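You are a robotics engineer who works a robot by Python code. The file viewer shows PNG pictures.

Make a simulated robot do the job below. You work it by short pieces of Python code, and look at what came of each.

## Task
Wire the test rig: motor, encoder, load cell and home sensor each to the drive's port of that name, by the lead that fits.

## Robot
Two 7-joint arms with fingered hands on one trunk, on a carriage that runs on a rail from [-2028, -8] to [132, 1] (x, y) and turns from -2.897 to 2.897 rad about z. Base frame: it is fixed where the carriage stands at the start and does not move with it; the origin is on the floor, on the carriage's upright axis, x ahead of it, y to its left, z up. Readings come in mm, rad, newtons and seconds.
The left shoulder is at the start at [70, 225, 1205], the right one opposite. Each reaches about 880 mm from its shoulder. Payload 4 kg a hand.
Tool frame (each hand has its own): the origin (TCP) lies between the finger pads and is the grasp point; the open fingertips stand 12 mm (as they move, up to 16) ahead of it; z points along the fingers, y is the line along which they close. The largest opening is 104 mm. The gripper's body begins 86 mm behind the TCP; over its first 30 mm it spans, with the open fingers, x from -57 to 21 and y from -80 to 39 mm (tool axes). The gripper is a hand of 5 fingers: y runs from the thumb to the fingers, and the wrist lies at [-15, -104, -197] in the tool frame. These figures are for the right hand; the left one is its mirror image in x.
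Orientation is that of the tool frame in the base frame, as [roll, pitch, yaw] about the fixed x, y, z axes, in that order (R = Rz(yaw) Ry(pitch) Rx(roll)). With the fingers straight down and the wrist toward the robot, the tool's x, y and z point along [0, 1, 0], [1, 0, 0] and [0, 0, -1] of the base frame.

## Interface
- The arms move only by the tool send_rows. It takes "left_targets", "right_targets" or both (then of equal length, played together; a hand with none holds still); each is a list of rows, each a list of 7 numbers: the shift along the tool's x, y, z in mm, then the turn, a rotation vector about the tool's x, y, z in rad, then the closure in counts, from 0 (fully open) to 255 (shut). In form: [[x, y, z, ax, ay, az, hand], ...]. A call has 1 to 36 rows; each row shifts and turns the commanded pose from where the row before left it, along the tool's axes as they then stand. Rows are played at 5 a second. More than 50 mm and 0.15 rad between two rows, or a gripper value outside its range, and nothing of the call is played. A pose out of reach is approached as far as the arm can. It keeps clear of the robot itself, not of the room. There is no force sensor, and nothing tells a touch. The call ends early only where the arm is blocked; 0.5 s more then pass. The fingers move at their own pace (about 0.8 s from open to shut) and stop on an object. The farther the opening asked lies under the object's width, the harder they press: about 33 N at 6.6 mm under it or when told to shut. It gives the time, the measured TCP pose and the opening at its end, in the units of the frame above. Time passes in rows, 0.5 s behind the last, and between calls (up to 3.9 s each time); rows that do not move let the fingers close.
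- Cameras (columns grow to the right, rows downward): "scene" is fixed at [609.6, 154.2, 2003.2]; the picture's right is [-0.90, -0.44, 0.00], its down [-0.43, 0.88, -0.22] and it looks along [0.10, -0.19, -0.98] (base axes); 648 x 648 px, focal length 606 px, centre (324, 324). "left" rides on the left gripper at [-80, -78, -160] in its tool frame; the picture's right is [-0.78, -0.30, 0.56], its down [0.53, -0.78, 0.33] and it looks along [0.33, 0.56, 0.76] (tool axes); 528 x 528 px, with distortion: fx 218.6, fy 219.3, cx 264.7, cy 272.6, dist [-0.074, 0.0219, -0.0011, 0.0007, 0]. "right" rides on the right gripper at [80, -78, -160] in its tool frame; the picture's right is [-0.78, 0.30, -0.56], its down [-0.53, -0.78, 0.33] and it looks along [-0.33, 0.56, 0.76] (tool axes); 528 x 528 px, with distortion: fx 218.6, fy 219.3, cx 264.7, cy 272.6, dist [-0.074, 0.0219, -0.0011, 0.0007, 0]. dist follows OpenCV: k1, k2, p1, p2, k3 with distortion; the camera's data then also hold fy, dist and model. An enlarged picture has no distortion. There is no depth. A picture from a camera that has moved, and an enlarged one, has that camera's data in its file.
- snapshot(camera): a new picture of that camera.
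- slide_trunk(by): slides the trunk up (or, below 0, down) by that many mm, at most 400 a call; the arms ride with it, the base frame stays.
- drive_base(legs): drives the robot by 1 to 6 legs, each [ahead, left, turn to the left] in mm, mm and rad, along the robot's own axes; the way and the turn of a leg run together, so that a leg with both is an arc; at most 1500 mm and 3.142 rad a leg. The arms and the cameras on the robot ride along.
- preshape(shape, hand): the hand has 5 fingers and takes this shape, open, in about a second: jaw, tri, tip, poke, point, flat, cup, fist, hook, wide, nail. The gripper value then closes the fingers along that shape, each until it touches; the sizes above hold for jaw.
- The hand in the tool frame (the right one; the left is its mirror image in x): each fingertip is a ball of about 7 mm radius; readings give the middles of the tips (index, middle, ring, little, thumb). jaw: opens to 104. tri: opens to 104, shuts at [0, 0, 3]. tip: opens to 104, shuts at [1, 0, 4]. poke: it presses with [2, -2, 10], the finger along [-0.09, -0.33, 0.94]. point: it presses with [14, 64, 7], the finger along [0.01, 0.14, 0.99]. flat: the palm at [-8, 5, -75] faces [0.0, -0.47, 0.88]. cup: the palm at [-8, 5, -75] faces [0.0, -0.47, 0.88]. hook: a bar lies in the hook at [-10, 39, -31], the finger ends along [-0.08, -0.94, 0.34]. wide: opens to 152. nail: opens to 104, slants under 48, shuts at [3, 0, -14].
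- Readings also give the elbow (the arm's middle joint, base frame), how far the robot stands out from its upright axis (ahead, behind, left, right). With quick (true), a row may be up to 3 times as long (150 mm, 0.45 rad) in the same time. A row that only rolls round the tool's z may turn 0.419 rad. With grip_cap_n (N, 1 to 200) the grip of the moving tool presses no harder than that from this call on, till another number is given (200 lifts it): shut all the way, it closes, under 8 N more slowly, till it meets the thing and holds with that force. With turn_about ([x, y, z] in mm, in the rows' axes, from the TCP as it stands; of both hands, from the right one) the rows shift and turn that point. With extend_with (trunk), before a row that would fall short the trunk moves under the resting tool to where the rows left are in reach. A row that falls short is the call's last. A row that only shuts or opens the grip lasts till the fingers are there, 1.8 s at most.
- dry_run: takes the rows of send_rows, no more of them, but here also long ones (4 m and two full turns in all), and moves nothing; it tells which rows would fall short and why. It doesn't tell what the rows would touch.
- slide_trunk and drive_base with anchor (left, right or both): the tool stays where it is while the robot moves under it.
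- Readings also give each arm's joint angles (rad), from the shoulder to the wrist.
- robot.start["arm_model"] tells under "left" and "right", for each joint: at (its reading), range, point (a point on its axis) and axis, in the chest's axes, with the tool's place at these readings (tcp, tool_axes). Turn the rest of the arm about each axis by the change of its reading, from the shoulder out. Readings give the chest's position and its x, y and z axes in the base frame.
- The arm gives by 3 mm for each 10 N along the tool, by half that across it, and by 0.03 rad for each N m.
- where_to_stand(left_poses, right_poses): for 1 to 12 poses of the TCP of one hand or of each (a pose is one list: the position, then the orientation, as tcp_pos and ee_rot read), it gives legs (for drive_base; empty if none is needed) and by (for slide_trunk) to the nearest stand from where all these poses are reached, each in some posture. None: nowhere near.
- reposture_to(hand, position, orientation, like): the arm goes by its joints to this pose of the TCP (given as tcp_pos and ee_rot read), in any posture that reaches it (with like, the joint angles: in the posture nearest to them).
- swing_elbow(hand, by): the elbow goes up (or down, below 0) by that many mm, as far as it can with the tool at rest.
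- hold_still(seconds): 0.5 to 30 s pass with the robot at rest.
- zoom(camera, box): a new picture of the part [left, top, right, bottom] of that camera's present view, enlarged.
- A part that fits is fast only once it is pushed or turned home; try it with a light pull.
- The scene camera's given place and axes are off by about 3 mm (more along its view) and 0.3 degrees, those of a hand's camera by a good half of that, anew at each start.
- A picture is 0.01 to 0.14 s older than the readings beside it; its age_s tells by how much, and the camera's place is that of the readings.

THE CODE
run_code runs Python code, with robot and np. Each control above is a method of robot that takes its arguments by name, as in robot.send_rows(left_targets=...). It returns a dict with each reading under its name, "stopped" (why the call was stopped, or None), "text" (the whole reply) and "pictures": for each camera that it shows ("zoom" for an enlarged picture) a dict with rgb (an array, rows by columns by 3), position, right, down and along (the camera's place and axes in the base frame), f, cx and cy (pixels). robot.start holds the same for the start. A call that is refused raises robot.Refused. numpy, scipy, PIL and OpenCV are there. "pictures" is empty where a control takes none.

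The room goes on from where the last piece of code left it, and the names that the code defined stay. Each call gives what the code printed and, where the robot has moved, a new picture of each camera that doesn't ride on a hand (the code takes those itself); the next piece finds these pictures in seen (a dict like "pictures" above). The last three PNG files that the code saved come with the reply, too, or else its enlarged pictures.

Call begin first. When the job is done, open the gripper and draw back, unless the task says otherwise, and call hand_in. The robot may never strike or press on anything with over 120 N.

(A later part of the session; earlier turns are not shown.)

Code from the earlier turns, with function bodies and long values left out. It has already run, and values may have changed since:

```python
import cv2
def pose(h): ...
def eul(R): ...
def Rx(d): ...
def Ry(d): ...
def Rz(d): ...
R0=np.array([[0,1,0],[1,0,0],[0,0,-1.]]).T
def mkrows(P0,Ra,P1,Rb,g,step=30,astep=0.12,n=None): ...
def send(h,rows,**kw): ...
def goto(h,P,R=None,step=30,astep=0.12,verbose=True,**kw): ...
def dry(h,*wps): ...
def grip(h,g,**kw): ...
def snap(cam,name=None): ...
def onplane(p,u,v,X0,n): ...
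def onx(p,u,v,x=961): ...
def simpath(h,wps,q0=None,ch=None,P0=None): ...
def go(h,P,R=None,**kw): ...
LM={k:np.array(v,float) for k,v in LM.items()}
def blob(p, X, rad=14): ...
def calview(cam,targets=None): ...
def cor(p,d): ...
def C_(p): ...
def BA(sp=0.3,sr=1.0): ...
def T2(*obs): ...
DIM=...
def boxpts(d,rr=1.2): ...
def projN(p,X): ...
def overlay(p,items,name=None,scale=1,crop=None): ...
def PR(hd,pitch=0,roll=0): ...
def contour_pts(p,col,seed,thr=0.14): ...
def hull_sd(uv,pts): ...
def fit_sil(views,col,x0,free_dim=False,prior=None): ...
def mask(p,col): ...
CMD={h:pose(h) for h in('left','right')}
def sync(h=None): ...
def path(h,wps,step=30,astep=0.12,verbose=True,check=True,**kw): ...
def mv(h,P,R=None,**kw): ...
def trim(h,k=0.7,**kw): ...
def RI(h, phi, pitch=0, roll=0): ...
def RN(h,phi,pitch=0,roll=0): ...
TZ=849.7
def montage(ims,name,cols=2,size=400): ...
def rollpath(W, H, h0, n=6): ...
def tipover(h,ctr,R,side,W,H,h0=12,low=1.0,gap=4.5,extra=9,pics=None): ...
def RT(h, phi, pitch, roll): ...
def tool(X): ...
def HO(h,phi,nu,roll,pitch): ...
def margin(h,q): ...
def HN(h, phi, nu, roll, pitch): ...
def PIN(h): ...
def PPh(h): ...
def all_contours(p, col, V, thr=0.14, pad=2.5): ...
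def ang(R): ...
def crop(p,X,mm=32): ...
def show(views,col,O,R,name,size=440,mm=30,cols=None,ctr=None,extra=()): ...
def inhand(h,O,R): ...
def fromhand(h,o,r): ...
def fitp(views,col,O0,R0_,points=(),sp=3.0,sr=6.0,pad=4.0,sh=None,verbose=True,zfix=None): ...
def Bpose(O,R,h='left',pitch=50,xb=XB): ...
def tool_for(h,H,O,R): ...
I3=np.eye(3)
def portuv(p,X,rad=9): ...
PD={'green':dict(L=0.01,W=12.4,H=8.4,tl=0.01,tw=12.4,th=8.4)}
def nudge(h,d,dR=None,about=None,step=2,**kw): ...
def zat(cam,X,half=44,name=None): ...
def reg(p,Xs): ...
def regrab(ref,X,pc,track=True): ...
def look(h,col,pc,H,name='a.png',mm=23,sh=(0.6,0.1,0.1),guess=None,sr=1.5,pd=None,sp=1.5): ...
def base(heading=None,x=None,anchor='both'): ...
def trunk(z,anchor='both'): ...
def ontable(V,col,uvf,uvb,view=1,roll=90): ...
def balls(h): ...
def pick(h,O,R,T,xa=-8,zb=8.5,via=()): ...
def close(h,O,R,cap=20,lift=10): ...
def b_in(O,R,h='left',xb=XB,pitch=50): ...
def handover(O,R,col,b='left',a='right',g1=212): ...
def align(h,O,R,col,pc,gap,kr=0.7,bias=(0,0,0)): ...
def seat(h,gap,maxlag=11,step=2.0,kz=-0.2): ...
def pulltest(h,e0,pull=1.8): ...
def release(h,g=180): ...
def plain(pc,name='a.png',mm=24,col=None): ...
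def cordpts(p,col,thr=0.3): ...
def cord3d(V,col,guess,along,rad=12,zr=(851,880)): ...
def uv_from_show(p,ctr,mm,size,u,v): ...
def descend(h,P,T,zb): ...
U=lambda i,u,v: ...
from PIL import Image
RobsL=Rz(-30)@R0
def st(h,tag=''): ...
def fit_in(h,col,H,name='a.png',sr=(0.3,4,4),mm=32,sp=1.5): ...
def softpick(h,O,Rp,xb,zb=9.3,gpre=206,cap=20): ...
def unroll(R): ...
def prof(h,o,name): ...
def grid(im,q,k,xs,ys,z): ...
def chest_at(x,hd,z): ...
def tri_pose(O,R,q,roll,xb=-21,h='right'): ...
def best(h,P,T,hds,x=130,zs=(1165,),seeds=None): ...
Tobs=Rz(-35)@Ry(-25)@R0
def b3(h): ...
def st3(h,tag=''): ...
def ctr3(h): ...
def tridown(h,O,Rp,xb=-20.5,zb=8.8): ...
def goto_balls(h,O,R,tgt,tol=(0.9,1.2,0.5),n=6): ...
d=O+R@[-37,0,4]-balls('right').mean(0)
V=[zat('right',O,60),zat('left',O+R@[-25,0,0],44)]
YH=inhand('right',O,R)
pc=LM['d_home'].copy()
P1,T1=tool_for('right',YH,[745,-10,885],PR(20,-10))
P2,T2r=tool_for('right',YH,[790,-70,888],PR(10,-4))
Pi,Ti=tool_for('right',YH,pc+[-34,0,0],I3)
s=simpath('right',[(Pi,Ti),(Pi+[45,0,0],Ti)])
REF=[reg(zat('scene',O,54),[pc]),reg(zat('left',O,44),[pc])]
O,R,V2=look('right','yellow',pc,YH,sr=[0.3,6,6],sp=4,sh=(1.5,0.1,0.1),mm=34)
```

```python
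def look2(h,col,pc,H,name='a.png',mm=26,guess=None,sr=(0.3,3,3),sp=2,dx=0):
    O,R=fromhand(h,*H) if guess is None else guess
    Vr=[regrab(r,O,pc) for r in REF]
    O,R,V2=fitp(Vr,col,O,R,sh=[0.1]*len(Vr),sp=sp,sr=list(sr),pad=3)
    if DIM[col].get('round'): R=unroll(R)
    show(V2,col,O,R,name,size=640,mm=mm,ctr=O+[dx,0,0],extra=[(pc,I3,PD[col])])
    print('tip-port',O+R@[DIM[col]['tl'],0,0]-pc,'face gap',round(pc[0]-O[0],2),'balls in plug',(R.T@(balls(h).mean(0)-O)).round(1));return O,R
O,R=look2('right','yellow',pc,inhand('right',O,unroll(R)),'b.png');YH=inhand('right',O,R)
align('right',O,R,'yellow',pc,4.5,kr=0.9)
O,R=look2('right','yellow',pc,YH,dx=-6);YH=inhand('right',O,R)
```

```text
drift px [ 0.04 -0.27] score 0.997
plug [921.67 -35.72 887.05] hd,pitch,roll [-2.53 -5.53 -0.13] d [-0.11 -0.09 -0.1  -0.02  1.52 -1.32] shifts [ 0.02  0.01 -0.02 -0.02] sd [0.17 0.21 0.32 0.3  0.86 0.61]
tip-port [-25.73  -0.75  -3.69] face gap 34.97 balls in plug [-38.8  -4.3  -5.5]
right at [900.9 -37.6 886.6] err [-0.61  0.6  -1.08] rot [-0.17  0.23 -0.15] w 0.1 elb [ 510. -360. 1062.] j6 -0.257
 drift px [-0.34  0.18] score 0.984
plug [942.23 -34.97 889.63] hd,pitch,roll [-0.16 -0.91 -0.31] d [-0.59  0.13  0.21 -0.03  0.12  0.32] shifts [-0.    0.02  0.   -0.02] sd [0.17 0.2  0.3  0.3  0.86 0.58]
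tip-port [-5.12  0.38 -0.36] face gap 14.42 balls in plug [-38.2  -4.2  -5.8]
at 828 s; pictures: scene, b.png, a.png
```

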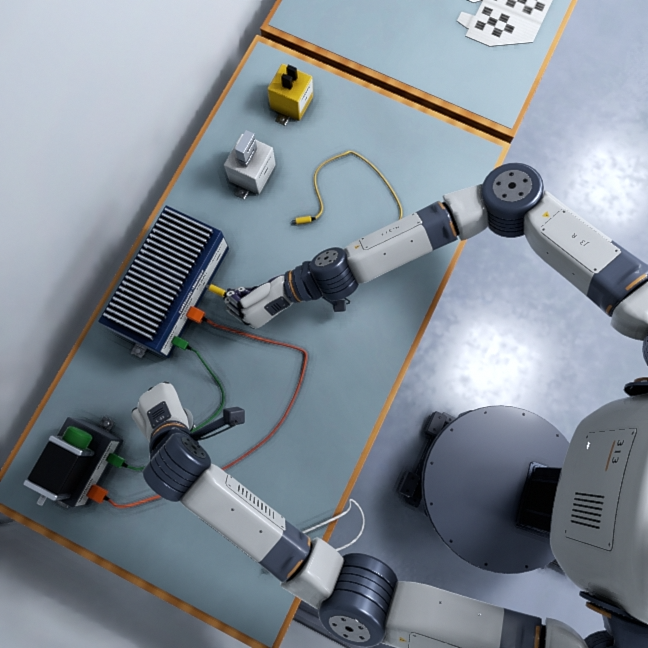

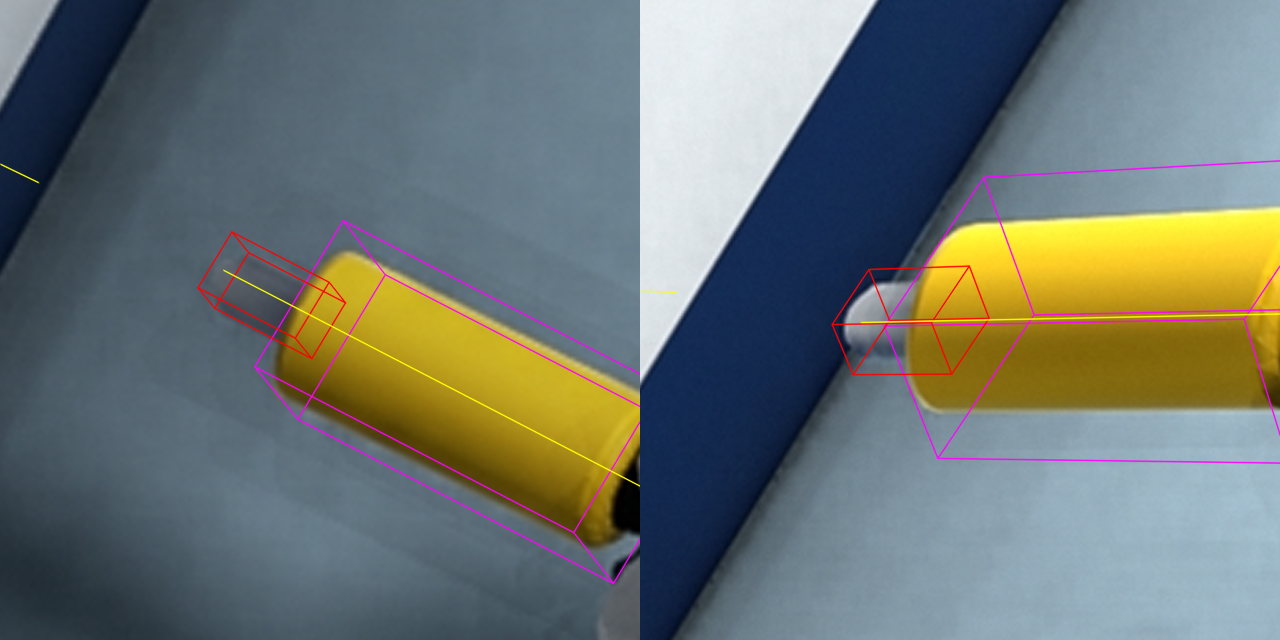

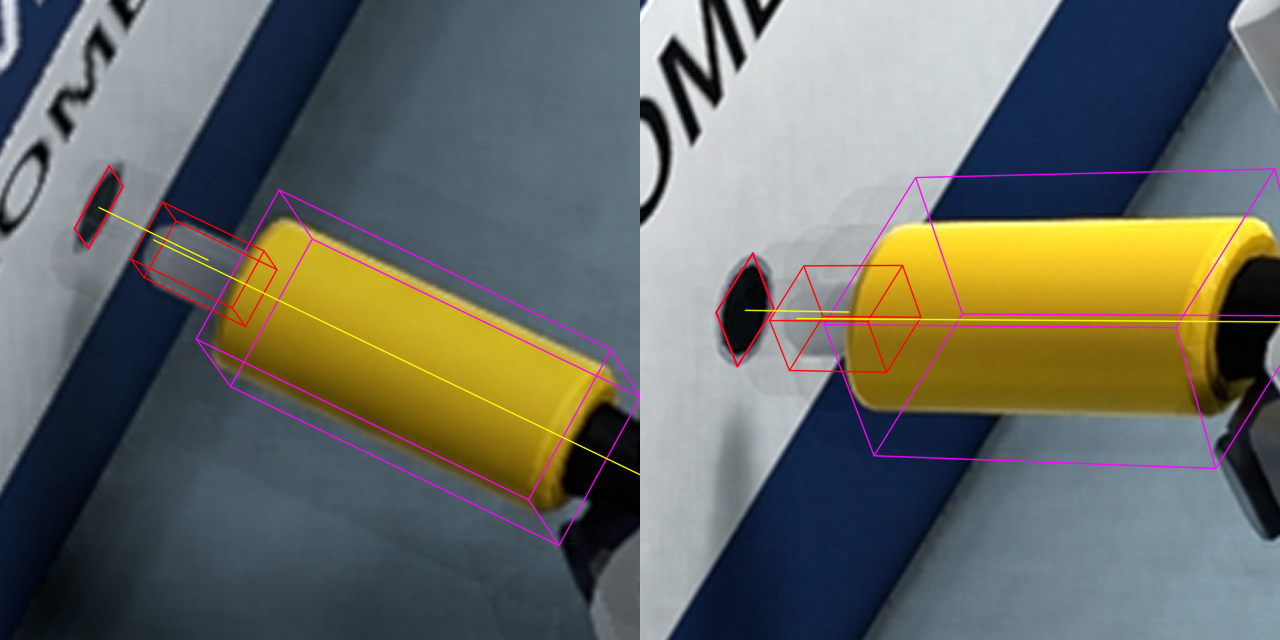

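```python
align('right',O,R,'yellow',pc,1.0,kr=0.5)
O,R=look2('right','yellow',pc,YH,'b.png',dx=-6);YH=inhand('right',O,R)
tip=O+R@[9.3,0,0];e=pc-tip
nudge('right',[e[0]+2.2,0.8*e[1],0.8*e[2]],step=0.8)
O,R=look2('right','yellow',pc,YH,dx=-6);YH=inhand('right',O,R);st('right')
```

```text
right at [906.3 -38.7 886.8] err [ 0.65 -0.04 -0.85] rot [ 0.11  0.25 -0.25] w 0.1 elb [ 511. -361. 1063.] j6 -0.239
 drift px [-0.04 -0.48] score 0.987
plug [946.73 -35.57 890.09] hd,pitch,roll [ 0.76 -1.64  0.29] d [-0.88  0.54 -0.07 -0.01  1.17  0.95] shifts [ 0.    0.02 -0.   -0.02] sd [0.17 0.19 0.3  0.3  0.85 0.57]
tip-port [-0.62 -0.06 -0.02] face gap 9.92 balls in plug [-37.3  -4.1  -6.5]
right at [906.7 -38.2 887.4] err [-1.77  0.4  -0.26] rot [ 0.11  0.25 -0.25] w 0.1 elb [ 510. -354. 1063.] j6 -0.234
 drift px [-0.63  0.49] score 0.972
plug [948.01 -35.61 889.61] hd,pitch,roll [ 0.6  -2.22 -0.02] d [ 0.87 -0.54 -1.08 -0.01  0.59 -0.16] shifts [ 0.    0.01 -0.   -0.01] sd [0.17 0.18 0.3  0.3  0.85 0.58]
tip-port [ 0.65 -0.13 -0.6 ] face gap 8.64 balls in plug [-38.1  -3.7  -5.8]
 h [34.5 36.6] err [-1.8  0.4 -0.3] w 0.1 [[1.6, 4.7, 4.2], [-0.9, -7.4, 3.3]]
at 830 s; pictures: scene, b.png, a.png
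```

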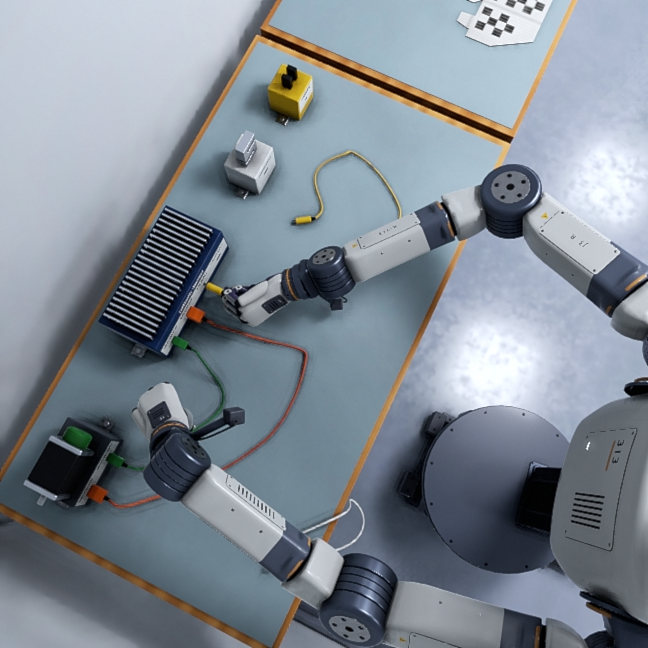

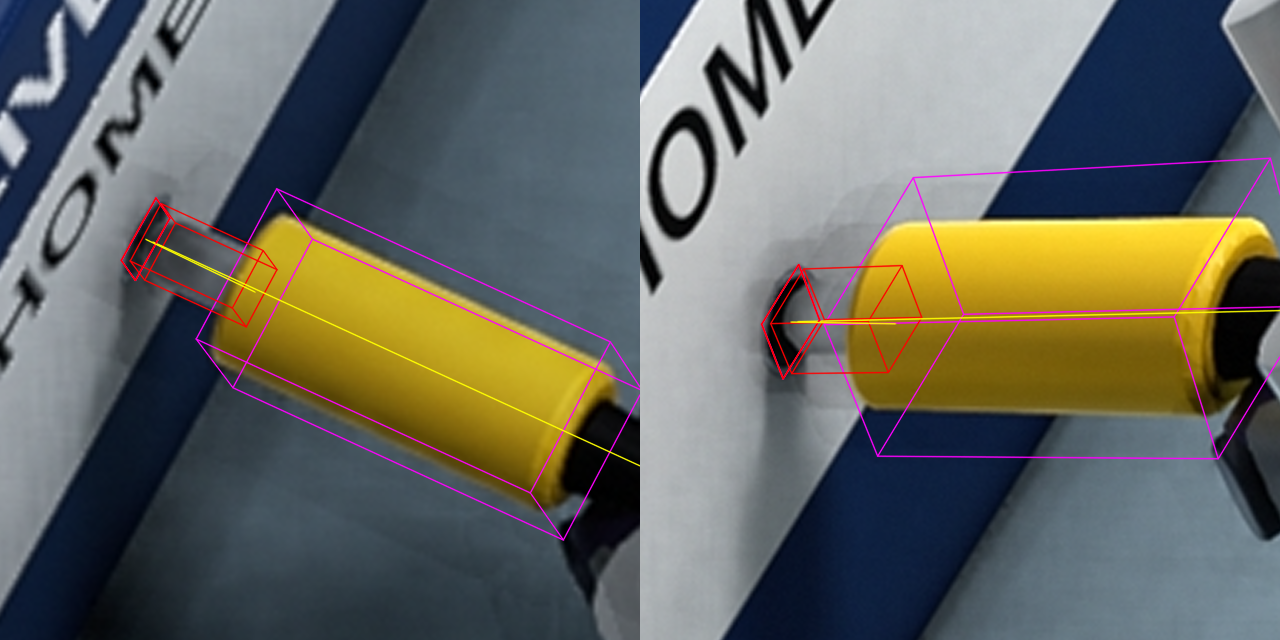

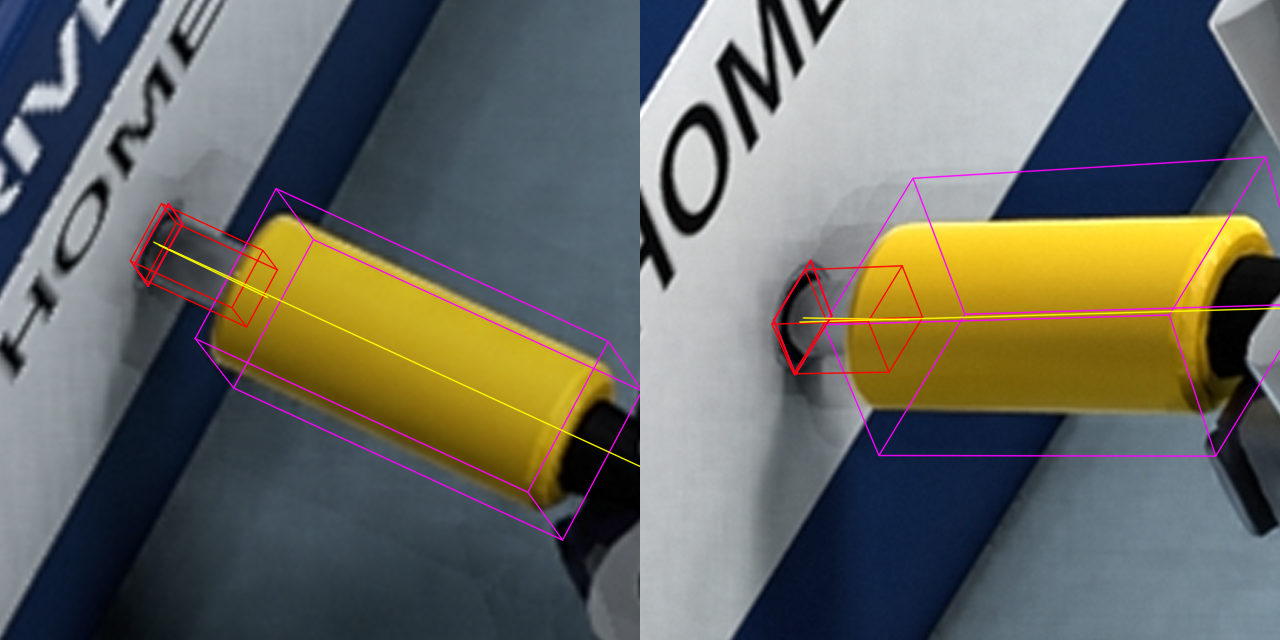

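```python
for i,nm in enumerate(('b.png','a.png')):
    nudge('right',[2.0,0,0.0],step=0.7)
    O,R=look2('right','yellow',pc,YH,nm,dx=-10);YH=inhand('right',O,R);st('right')
```

```text
right at [908.5 -37.6 886.5] err [-1.97  1.   -1.16] rot [ 0.11  0.25 -0.25] w 0.1 elb [ 516. -354. 1066.] j6 -0.227
 drift px [-0.65  1.5 ] score 0.972
plug [949.47 -35.85 889.45] hd,pitch,roll [ 0.04 -2.01 -0.04] d [-0.34 -0.85  0.74 -0.02 -0.21 -0.56] shifts [ 0.    0.02 -0.   -0.02] sd [0.17 0.19 0.29 0.3  0.86 0.6 ]
tip-port [ 2.11 -0.46 -0.72] face gap 7.18 balls in plug [-38.3  -2.5  -6.1]
 h [33.7 36.2] err [-2.   1.  -1.2] w 0.1 [[2.0, 4.1, 3.1], [-1.2, -5.4, 3.1]]
right at [909.7 -38.1 886.6] err [-2.77  0.5  -1.06] rot [ 0.11  0.25 -0.25] w 0.1 elb [ 516. -351. 1064.] j6 -0.222
 drift px [-0.97  1.41] score 0.985
plug [949.78 -35.82 889.75] hd,pitch,roll [-0.15 -3.55 -0.02] d [-0.88  0.54  0.2  -0.01  1.54 -0.19] shifts [-0.01  0.02  0.01 -0.02] sd [0.17 0.19 0.29 0.3  0.81 0.58]
tip-port [ 2.42 -0.46 -0.67] face gap 6.86 balls in plug [-36.9  -2.6  -7.2]
 h [33.8 36.6] err [-2.8  0.5 -1.1] w 0.1 [[2.0, 4.1, 3.1], [-1.7, -4.4, 3.5]]
at 832 s; pictures: scene, b.png, a.png
```

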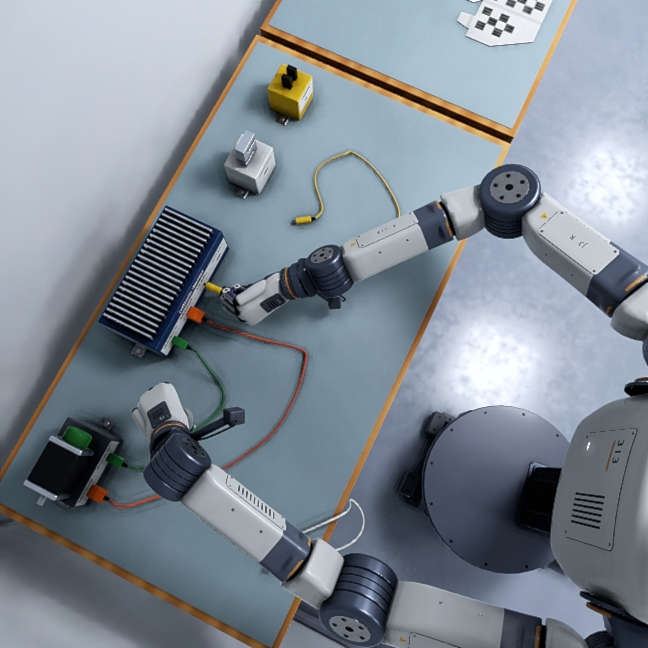

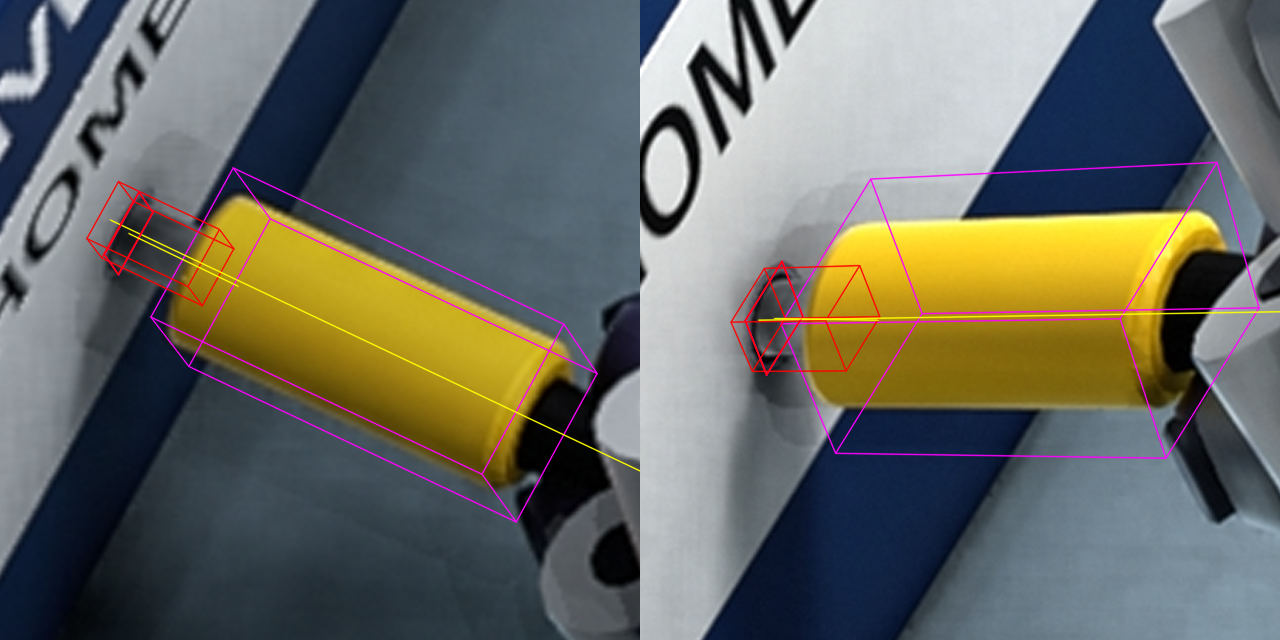

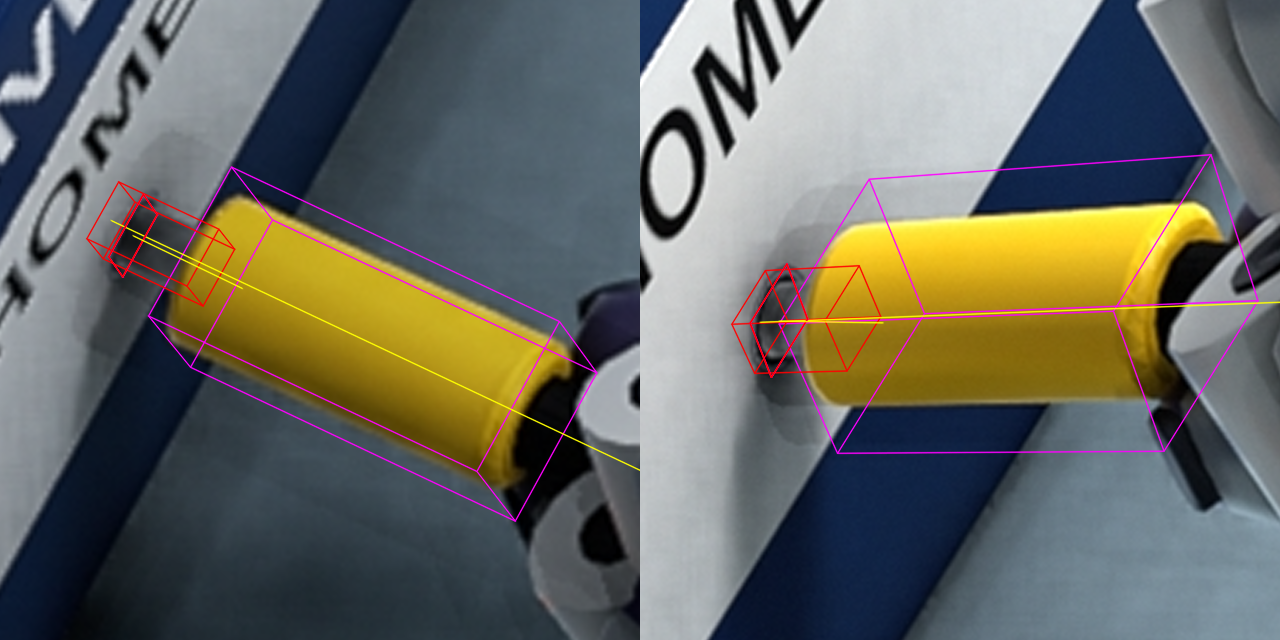

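```python
nudge('right',[0.8,0,-1.8],step=0.6)
O,R=look2('right','yellow',pc,YH,'b.png',dx=-10);YH=inhand('right',O,R);st('right')
nudge('right',[2.0,0,0.65*ang(R)[1]*0.7],step=0.6)
O,R=look2('right','yellow',pc,YH,'a.png',dx=-10);YH=inhand('right',O,R);st('right')
```

```text
right at [911.2 -38.5 887. ] err [-2.07  0.1   1.14] rot [-0.02  0.09 -0.17] w 0.1 elb [ 516. -351. 1064.] j6 -0.216
 drift px [-1.22  2.04] score 0.985
plug [949.66 -35.85 889.35] hd,pitch,roll [-0.83 -4.67 -0.2 ] d [-1.61  0.3  -0.9  -0.01  1.28 -0.74] shifts [-0.    0.02  0.   -0.02] sd [0.18 0.19 0.29 0.3  0.81 0.57]
tip-port [ 2.28 -0.6  -1.24] face gap 6.99 balls in plug [-34.6  -3.9  -7.1]
 h [33.8 37. ] err [-2.1  0.1  1.1] w 0.1 [[1.8, 3.2, 4.2], [-1.7, -4.4, 3.5]]
right at [913.2 -37.2 882.9] err [-2.07  1.4  -0.84] rot [ 0.09  0.25 -0.13] w 0.1 elb [ 515. -352. 1064.] j6 -0.206
 drift px [-1.78  3.08] score 0.987
plug [950.57 -35.72 888.48] hd,pitch,roll [-2.02 -0.94  0.01] d [-1.09 -1.19  3.33 -0.03 -3.89 -1.23] shifts [ 0.01  0.02 -0.01 -0.03] sd [0.18 0.19 0.3  0.3  0.85 0.55]
tip-port [ 3.22 -0.66 -1.51] face gap 6.08 balls in plug [-33.8  -3.4  -8. ]
 h [29.7 32.9] err [-2.1  1.4 -0.8] w 0.1 [[1.8, 3.2, 4.2], [-1.7, -4.4, 3.5]]
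at 834 s; pictures: scene, b.png, a.png
```

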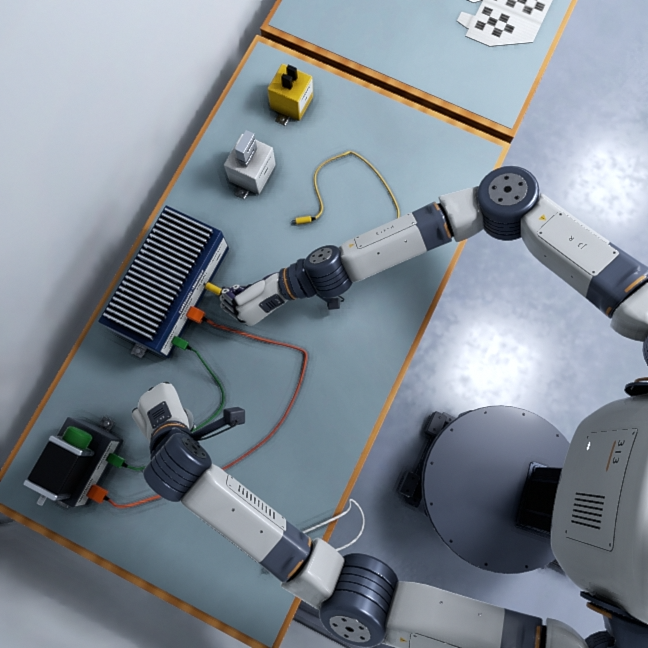

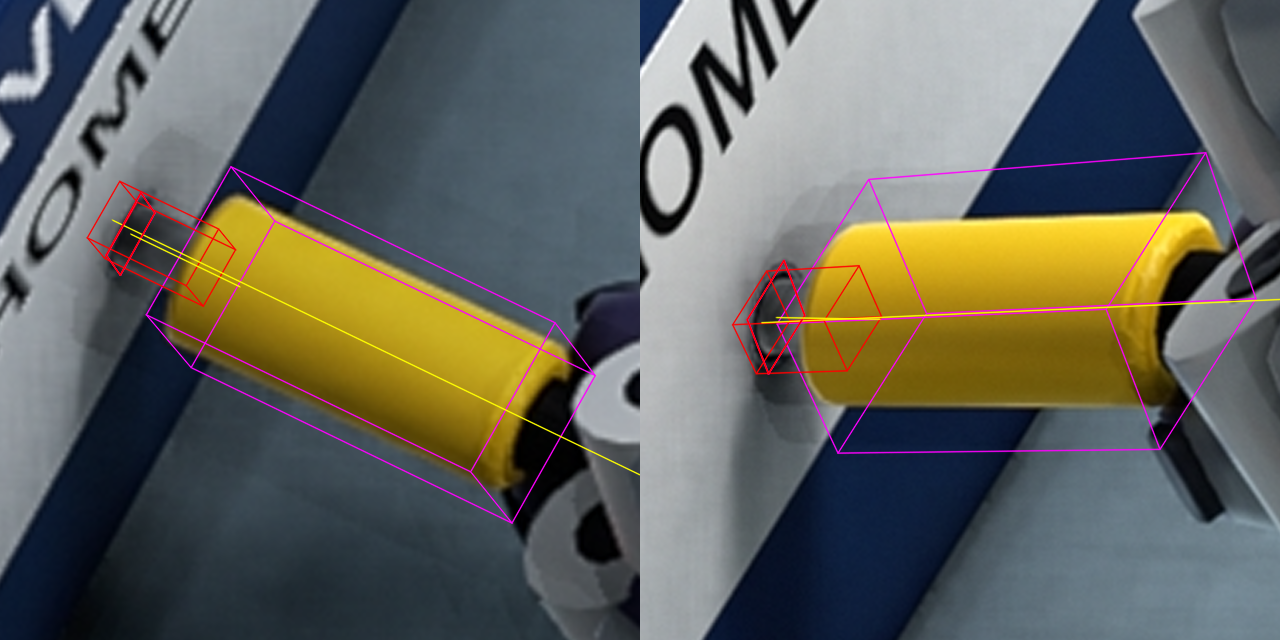

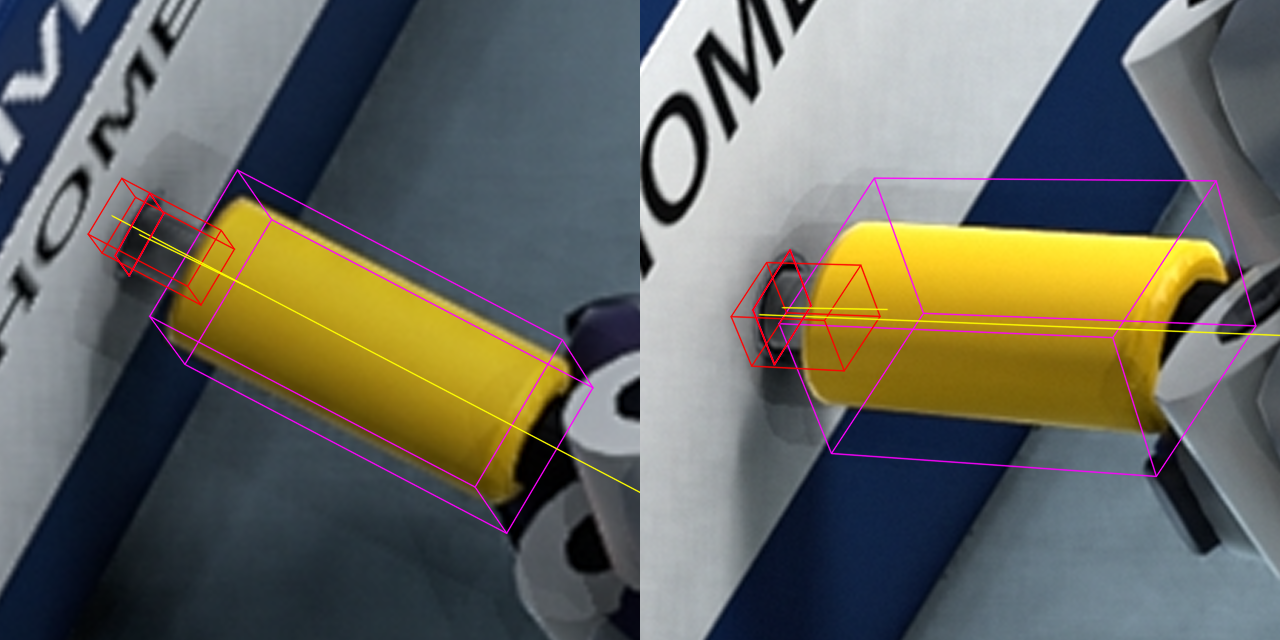

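```python
def pushstep(h,col,pc,H,R,dx=1.8,name='a.png',k=0.45):
    a=ang(R);nudge(h,[dx,np.clip(k*0.65*a[0],-1,1),np.clip(k*0.65*a[1],-1.2,1.2)],step=0.6,verbose=False)
    O,R=look2(h,col,pc,H,name,dx=-10);st(h);return O,R,inhand(h,O,R)
O,R,YH=pushstep('right','yellow',pc,YH,R,name='b.png')
O,R,YH=pushstep('right','yellow',pc,YH,R)
```

```text
drift px [-2.18  3.48] score 0.98
plug [951.34 -35.75 888.61] hd,pitch,roll [-1.1   0.05 -0.02] d [-1.13  2.24  1.13 -0.03 -0.98  1.03] shifts [ 0.01  0.02 -0.01 -0.02] sd [0.17 0.18 0.3  0.3  0.88 0.54]
tip-port [ 3.99 -0.55 -1.22] face gap 5.31 balls in plug [-32.8  -5.   -8.6]
 h [28.7 31.9] err [-2.  -0.2 -1.6] w 0.1 [[1.8, 3.2, 4.2], [-1.7, -4.4, 3.5]]
 drift px [-2.13  4.06] score 0.986
plug [951.93 -35.71 888.89] hd,pitch,roll [ 0.58  0.78 -0.04] d [ 0.18 -0.06 -0.32 -0.02 -0.74  1.68] shifts [ 0.02  0.01 -0.02 -0.01] sd [0.17 0.19 0.3  0.3  0.9  0.55]
tip-port [ 4.58 -0.24 -0.83] face gap 4.72 balls in plug [-33.3  -4.   -7.8]
 h [29.3 32.5] err [-3.4  0.2 -1. ] w 0.1 [[1.8, 3.2, 4.2], [-1.7, -4.4, 3.5]]
at 838 s; pictures: scene, b.png, a.png
```

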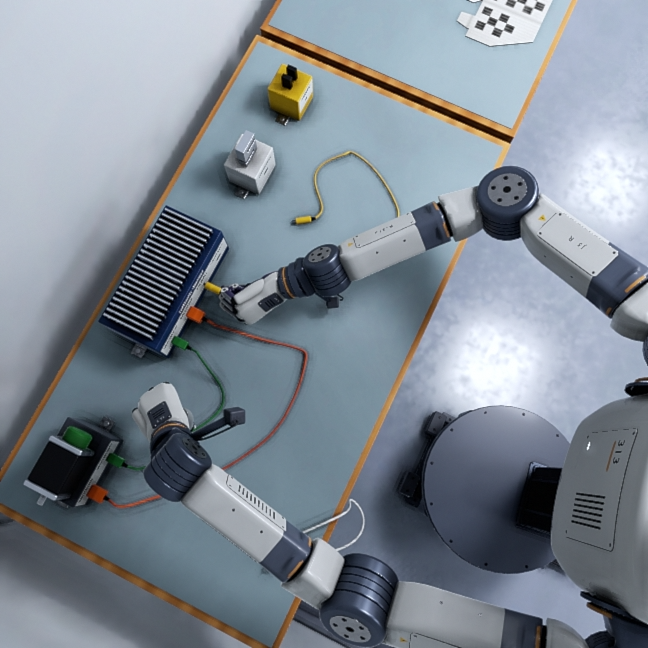

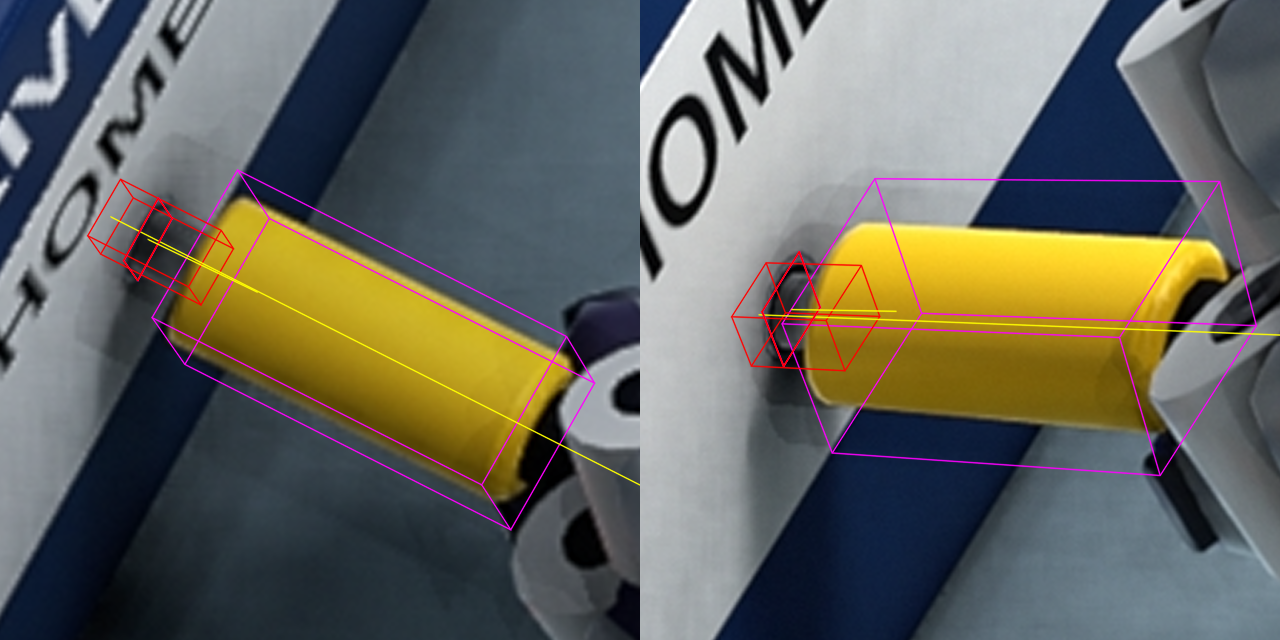

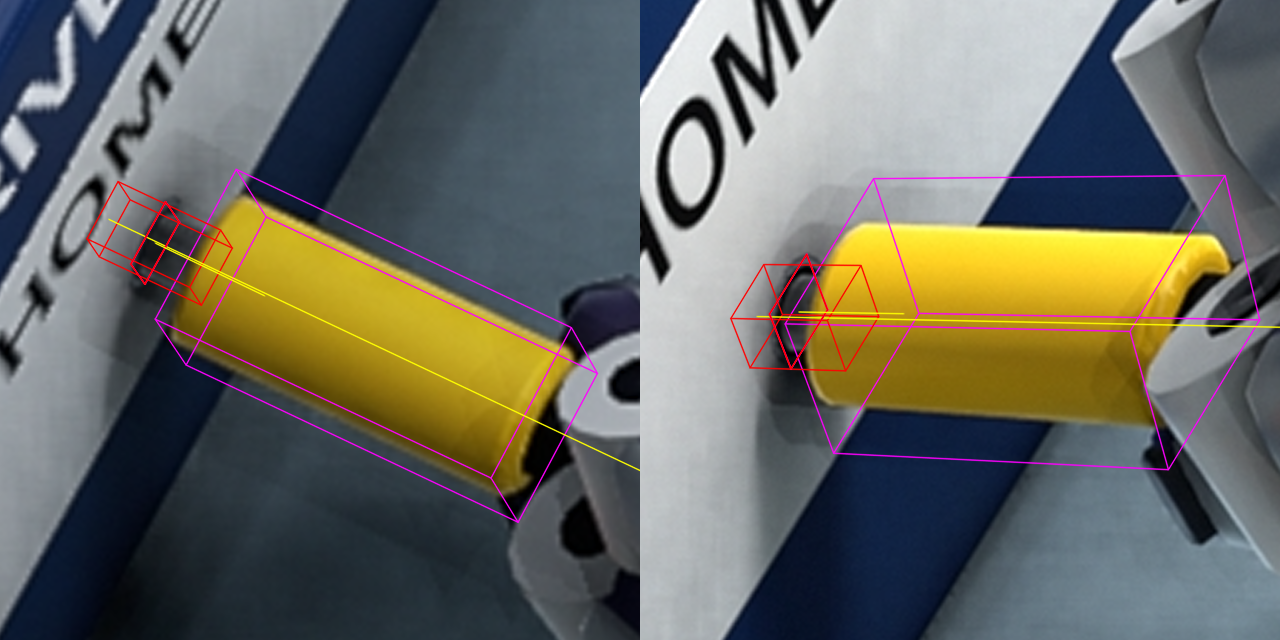

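```python
for i in range(4):
    O,R,YH=pushstep('right','yellow',pc,YH,R,name='a.png' if i%2 else 'b.png')
    bl=R.T@(balls('right').mean(0)-O)
    if pc[0]-O[0]<0.2 or bl[0]>-30.5 or (CMD['right'][0]-pose('right')[0])[0]>7: break
```

```text
drift px [-3.2   5.18] score 0.981
plug [952.83 -35.53 889.37] hd,pitch,roll [ 0.1   1.89 -0.01] d [ 0.8  -1.41 -0.72 -0.02 -1.1  -0.48] shifts [ 0.02  0.   -0.02 -0.01] sd [0.17 0.19 0.29 0.3  0.83 0.54]
tip-port [ 5.47 -0.13 -0.17] face gap 3.82 balls in plug [-34.1  -2.9  -6.5]
 h [30.5 33.7] err [-5.1  1.6 -0. ] w 0.1 [[1.8, 3.2, 4.2], [-1.7, -4.4, 3.5]]
 drift px [-3.06  5.6 ] score 0.98
plug [953.08 -35.65 889.33] hd,pitch,roll [ 0.44  2.06 -0.03] d [-0.05  0.   -0.04 -0.02 -0.18  0.23] shifts [ 0.01  0.01 -0.01 -0.01] sd [0.16 0.19 0.29 0.3  0.82 0.54]
tip-port [ 5.72 -0.2  -0.18] face gap 3.57 balls in plug [-34.1  -2.7  -6.3]
 h [30.5 33.7] err [-6.6  1.4 -0.6] w 0.1 [[1.8, 3.2, 4.2], [-1.7, -4.4, 3.5]]
 drift px [-2.23  3.93] score 0.978
plug [955.71 -35.66 889.29] hd,pitch,roll [ 0.75  2.45 -0.04] d [-0.27  0.66  0.96 -0.02 -0.39  0.43] shifts [-0.01  0.02  0.01 -0.02] sd [0.17 0.18 0.29 0.3  0.83 0.52]
tip-port [ 8.35 -0.16 -0.15] face gap 0.94 balls in plug [-34.   -3.1  -7.1]
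 h [29.5 32.7] err [-5.5  0.7 -2.2] w 0.1 [[1.8, 3.2, 4.2], [-1.7, -4.4, 3.5]]
 drift px [-3.72  6.4 ] score 0.969
plug [956.53 -35.43 890.1 ] hd,pitch,roll [-0.02 -0.25  0.01] d [-0.9   0.31 -1.88 -0.02  2.53 -0.66] shifts [-0.04  0.02  0.04 -0.02] sd [0.18 0.18 0.32 0.3  0.99 0.53]
tip-port [ 9.18 -0.05  0.22] face gap 0.12 balls in plug [-32.7  -3.8  -6.7]
 h [32.3 35.5] err [-5.6  0.5 -0.1] w 0.1 [[1.8, 3.2, 4.2], [-1.7, -4.4, 3.5]]
at 843 s; pictures: scene, b.png, a.png
```

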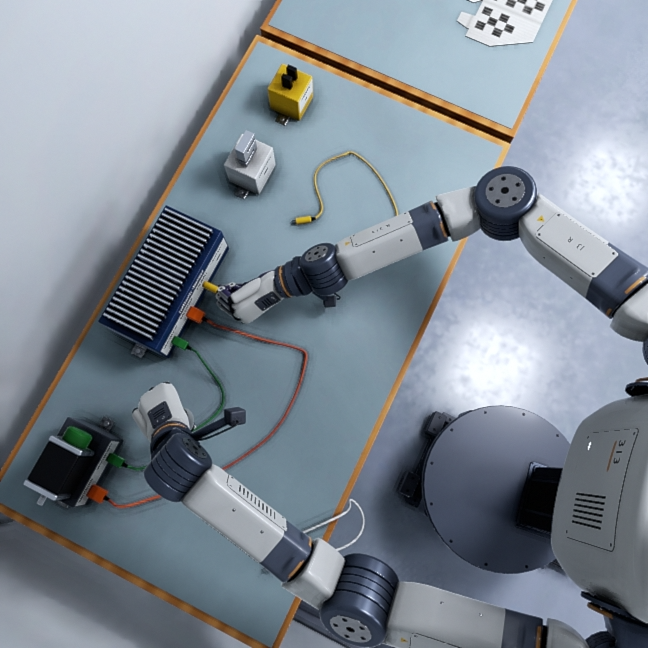

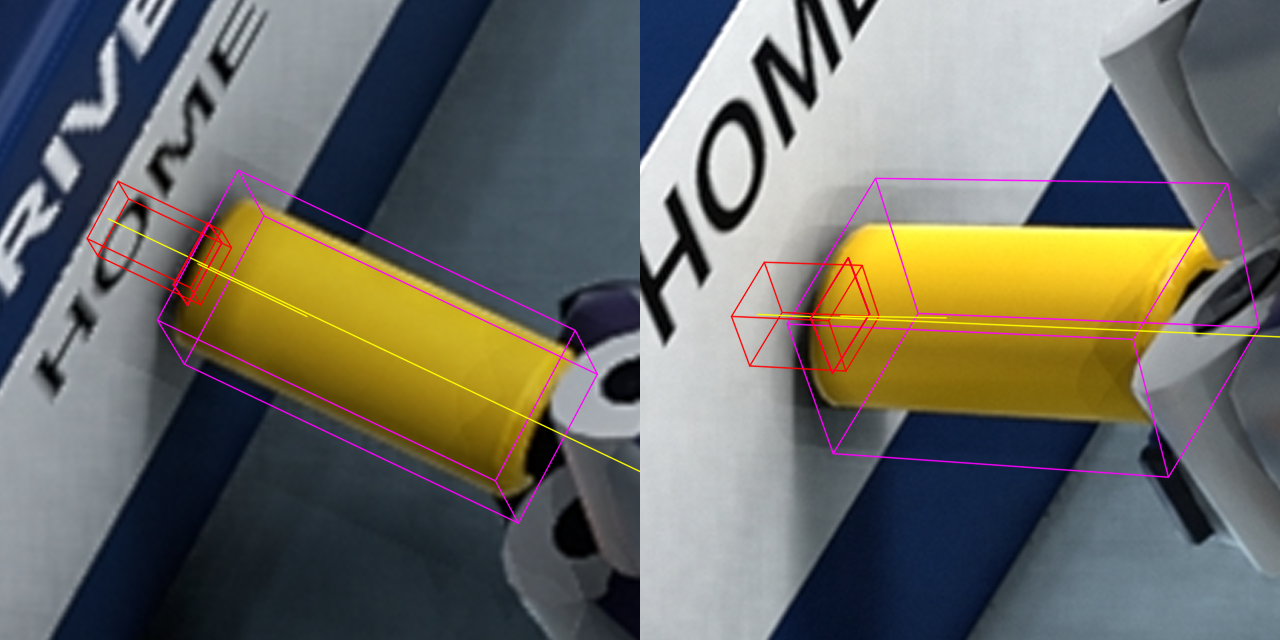

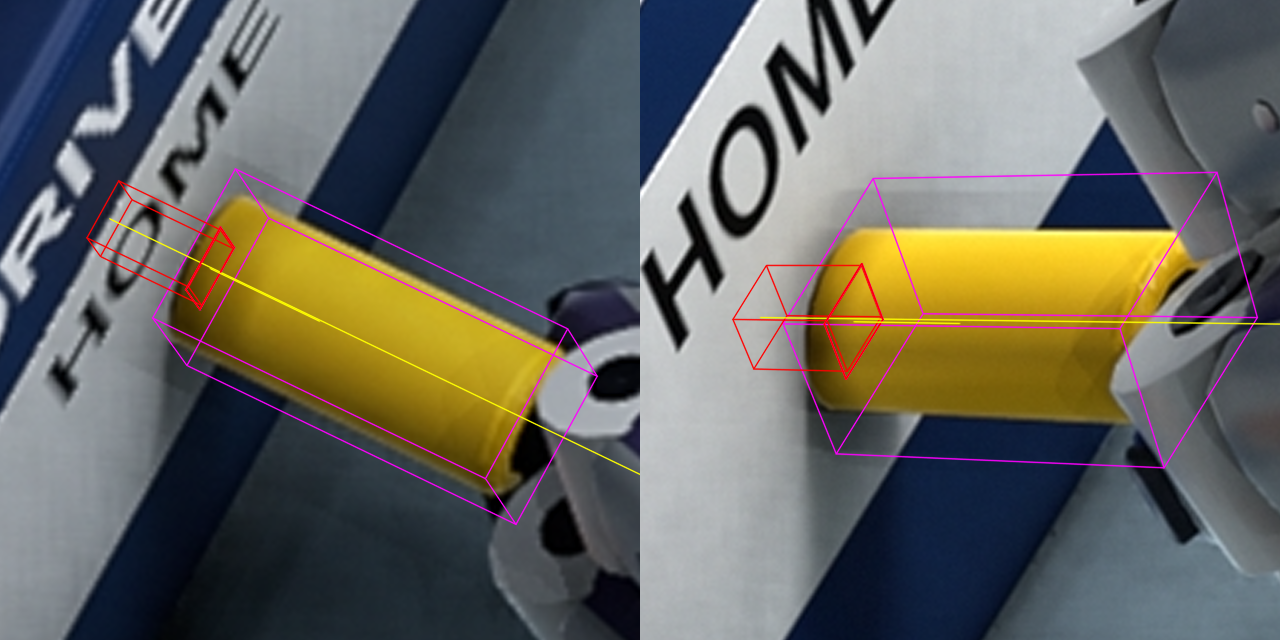

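```python
nudge('right',[1.2,0,0],step=0.6,verbose=False);st('right','last')
nudge('right',[-7,0,0.5],step=1.0,verbose=False);st('right','unloaded')
nudge('right',[-3.5,0,0],step=0.7,verbose=False);st('right','pulled')
grip('right',195,grip_cap_n=200)
P,T=CMD['right'];path('right',[(P-T[:,2]*20+[0,0,6],T,4)])
p=zat('right',P,90)
path('right',[(P-T[:,2]*50+[0,0,45],T,12)])
O,R=look2('right','yellow',pc,None,'a.png',guess=(pc.copy(),I3),dx=-10)
Image.fromarray(p['rgb']).save('b.png')
```

```text
last h [30.9 35.3] err [-6.5  0.3 -0.2] w 0.1 [[3.3, 2.9, 4.3], [-1.7, -4.4, 3.5]]
unloaded h [30.8 34.7] err [-0.5  0.8 -1.8] w 0.1 [[2.4, 3.0, 3.8], [-2.0, -5.8, 3.1]]
pulled h [31.1 34.1] err [ 1.7  0.4 -2.3] w 0.1 [[1.5, 4.2, 3.8], [-1.8, -4.6, 3.0]]
right width 26.4 [[0.5, 20.1, 4.2], [-7.6, -4.7, -47.8], [-24.5, -6.5, -55.4], [-35.8, -8.1, -61.5], [0.1, -21.2, 3.2]]
right at [900.3 -37.7 900.2] err [ 1.13  0.6  -1.36] rot [ 0.02  0.2  -0.23] w 26.2 elb [ 510. -363. 1067.] j6 -0.274
right at [872.1 -37.1 955.5] err [-0.68  0.19  0.72] rot [ 0.02  0.2  -0.23] w 26.2 elb [ 506. -385. 1098.] j6 -0.405
 drift px [-0.53  1.32] score 0.959
plug [956.89 -35.7  889.4 ] hd,pitch,roll [ 0.98  1.43 -0.04] d [ 0.24 -0.31 -0.44 -0.02 -1.43  0.98] shifts [ 0.01  0.01 -0.01 -0.01] sd [0.17 0.19 0.29 0.3  0.86 0.63]
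tip-port [ 9.54 -0.15 -0.21] face gap -0.24 balls in plug [-80.5   0.   66.3]
at 851 s; pictures: scene, a.png, b.png
```

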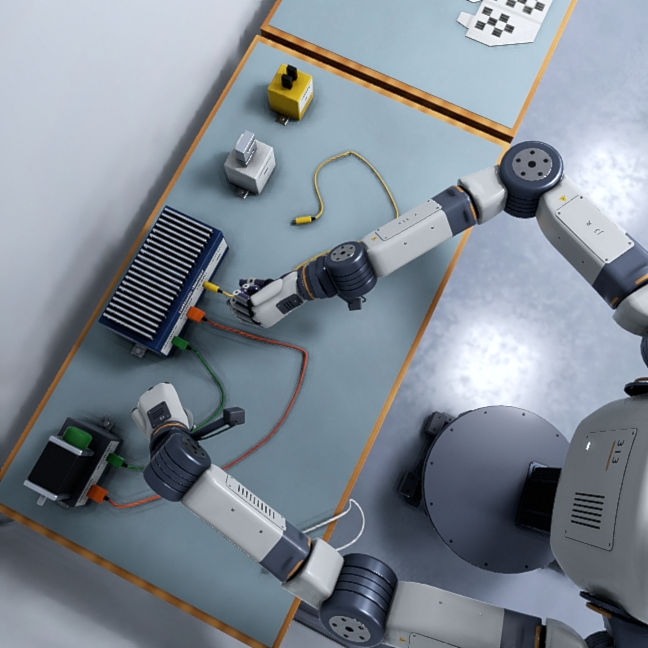

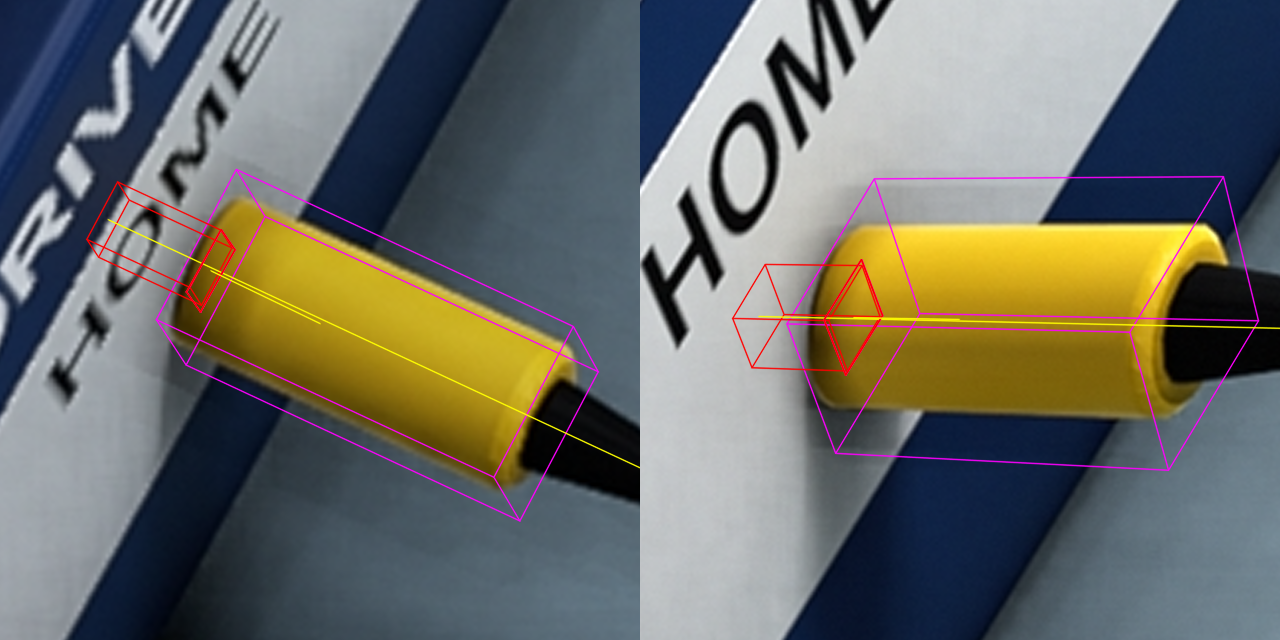

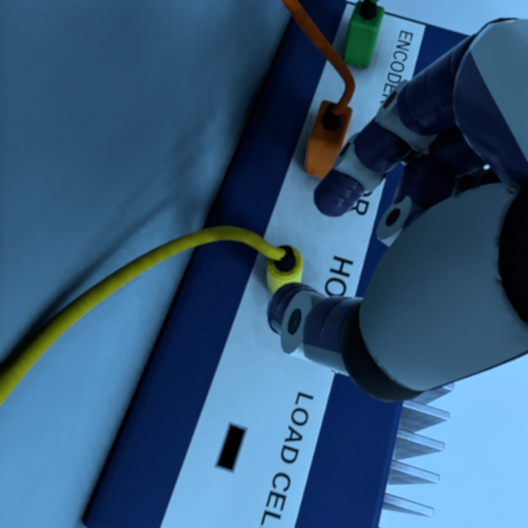

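```python
P,T=CMD['right']
path('right',[(P+[-20,0,70],T),([760,-130,1080],HN('right',-45,0,0,30))])
path('left',[([850,190,1040],RobsL)])
path('right',[([640,-120,1100],R0)])
p=zat('scene',[780,-300,853],150)
q=C_(p);im=cv2.resize(np.ascontiguousarray(p['rgb']),(1200,1200),interpolation=cv2.INTER_CUBIC);k=1200/p['rgb'].shape[0]
grid(im,q,k,range(600,951,50),range(-550,1,50),852.5)
Image.fromarray(im).save('a.png')
```

```text
right at [ 761.5 -129.  1080.7] err [1.5 1.  0.7] rot [-0.07  0.12  0.09] w 26.2 elb [ 486. -422. 1178.] j6 -1.342
left at [ 850.1  190.5 1039.1] err [ 0.1  0.5 -0.9] rot [ 0.   -0.11  0.28] w 36.9 elb [ 479.  321. 1105.] j6 -1.401
right at [ 641.1 -118.8 1101.2] err [1.1 1.2 1.2] rot [-0.17 -0.26 -0.16] w 26.2 elb [ 481. -432. 1192.] j6 -1.763
at 857 s; pictures: scene, a.png
```

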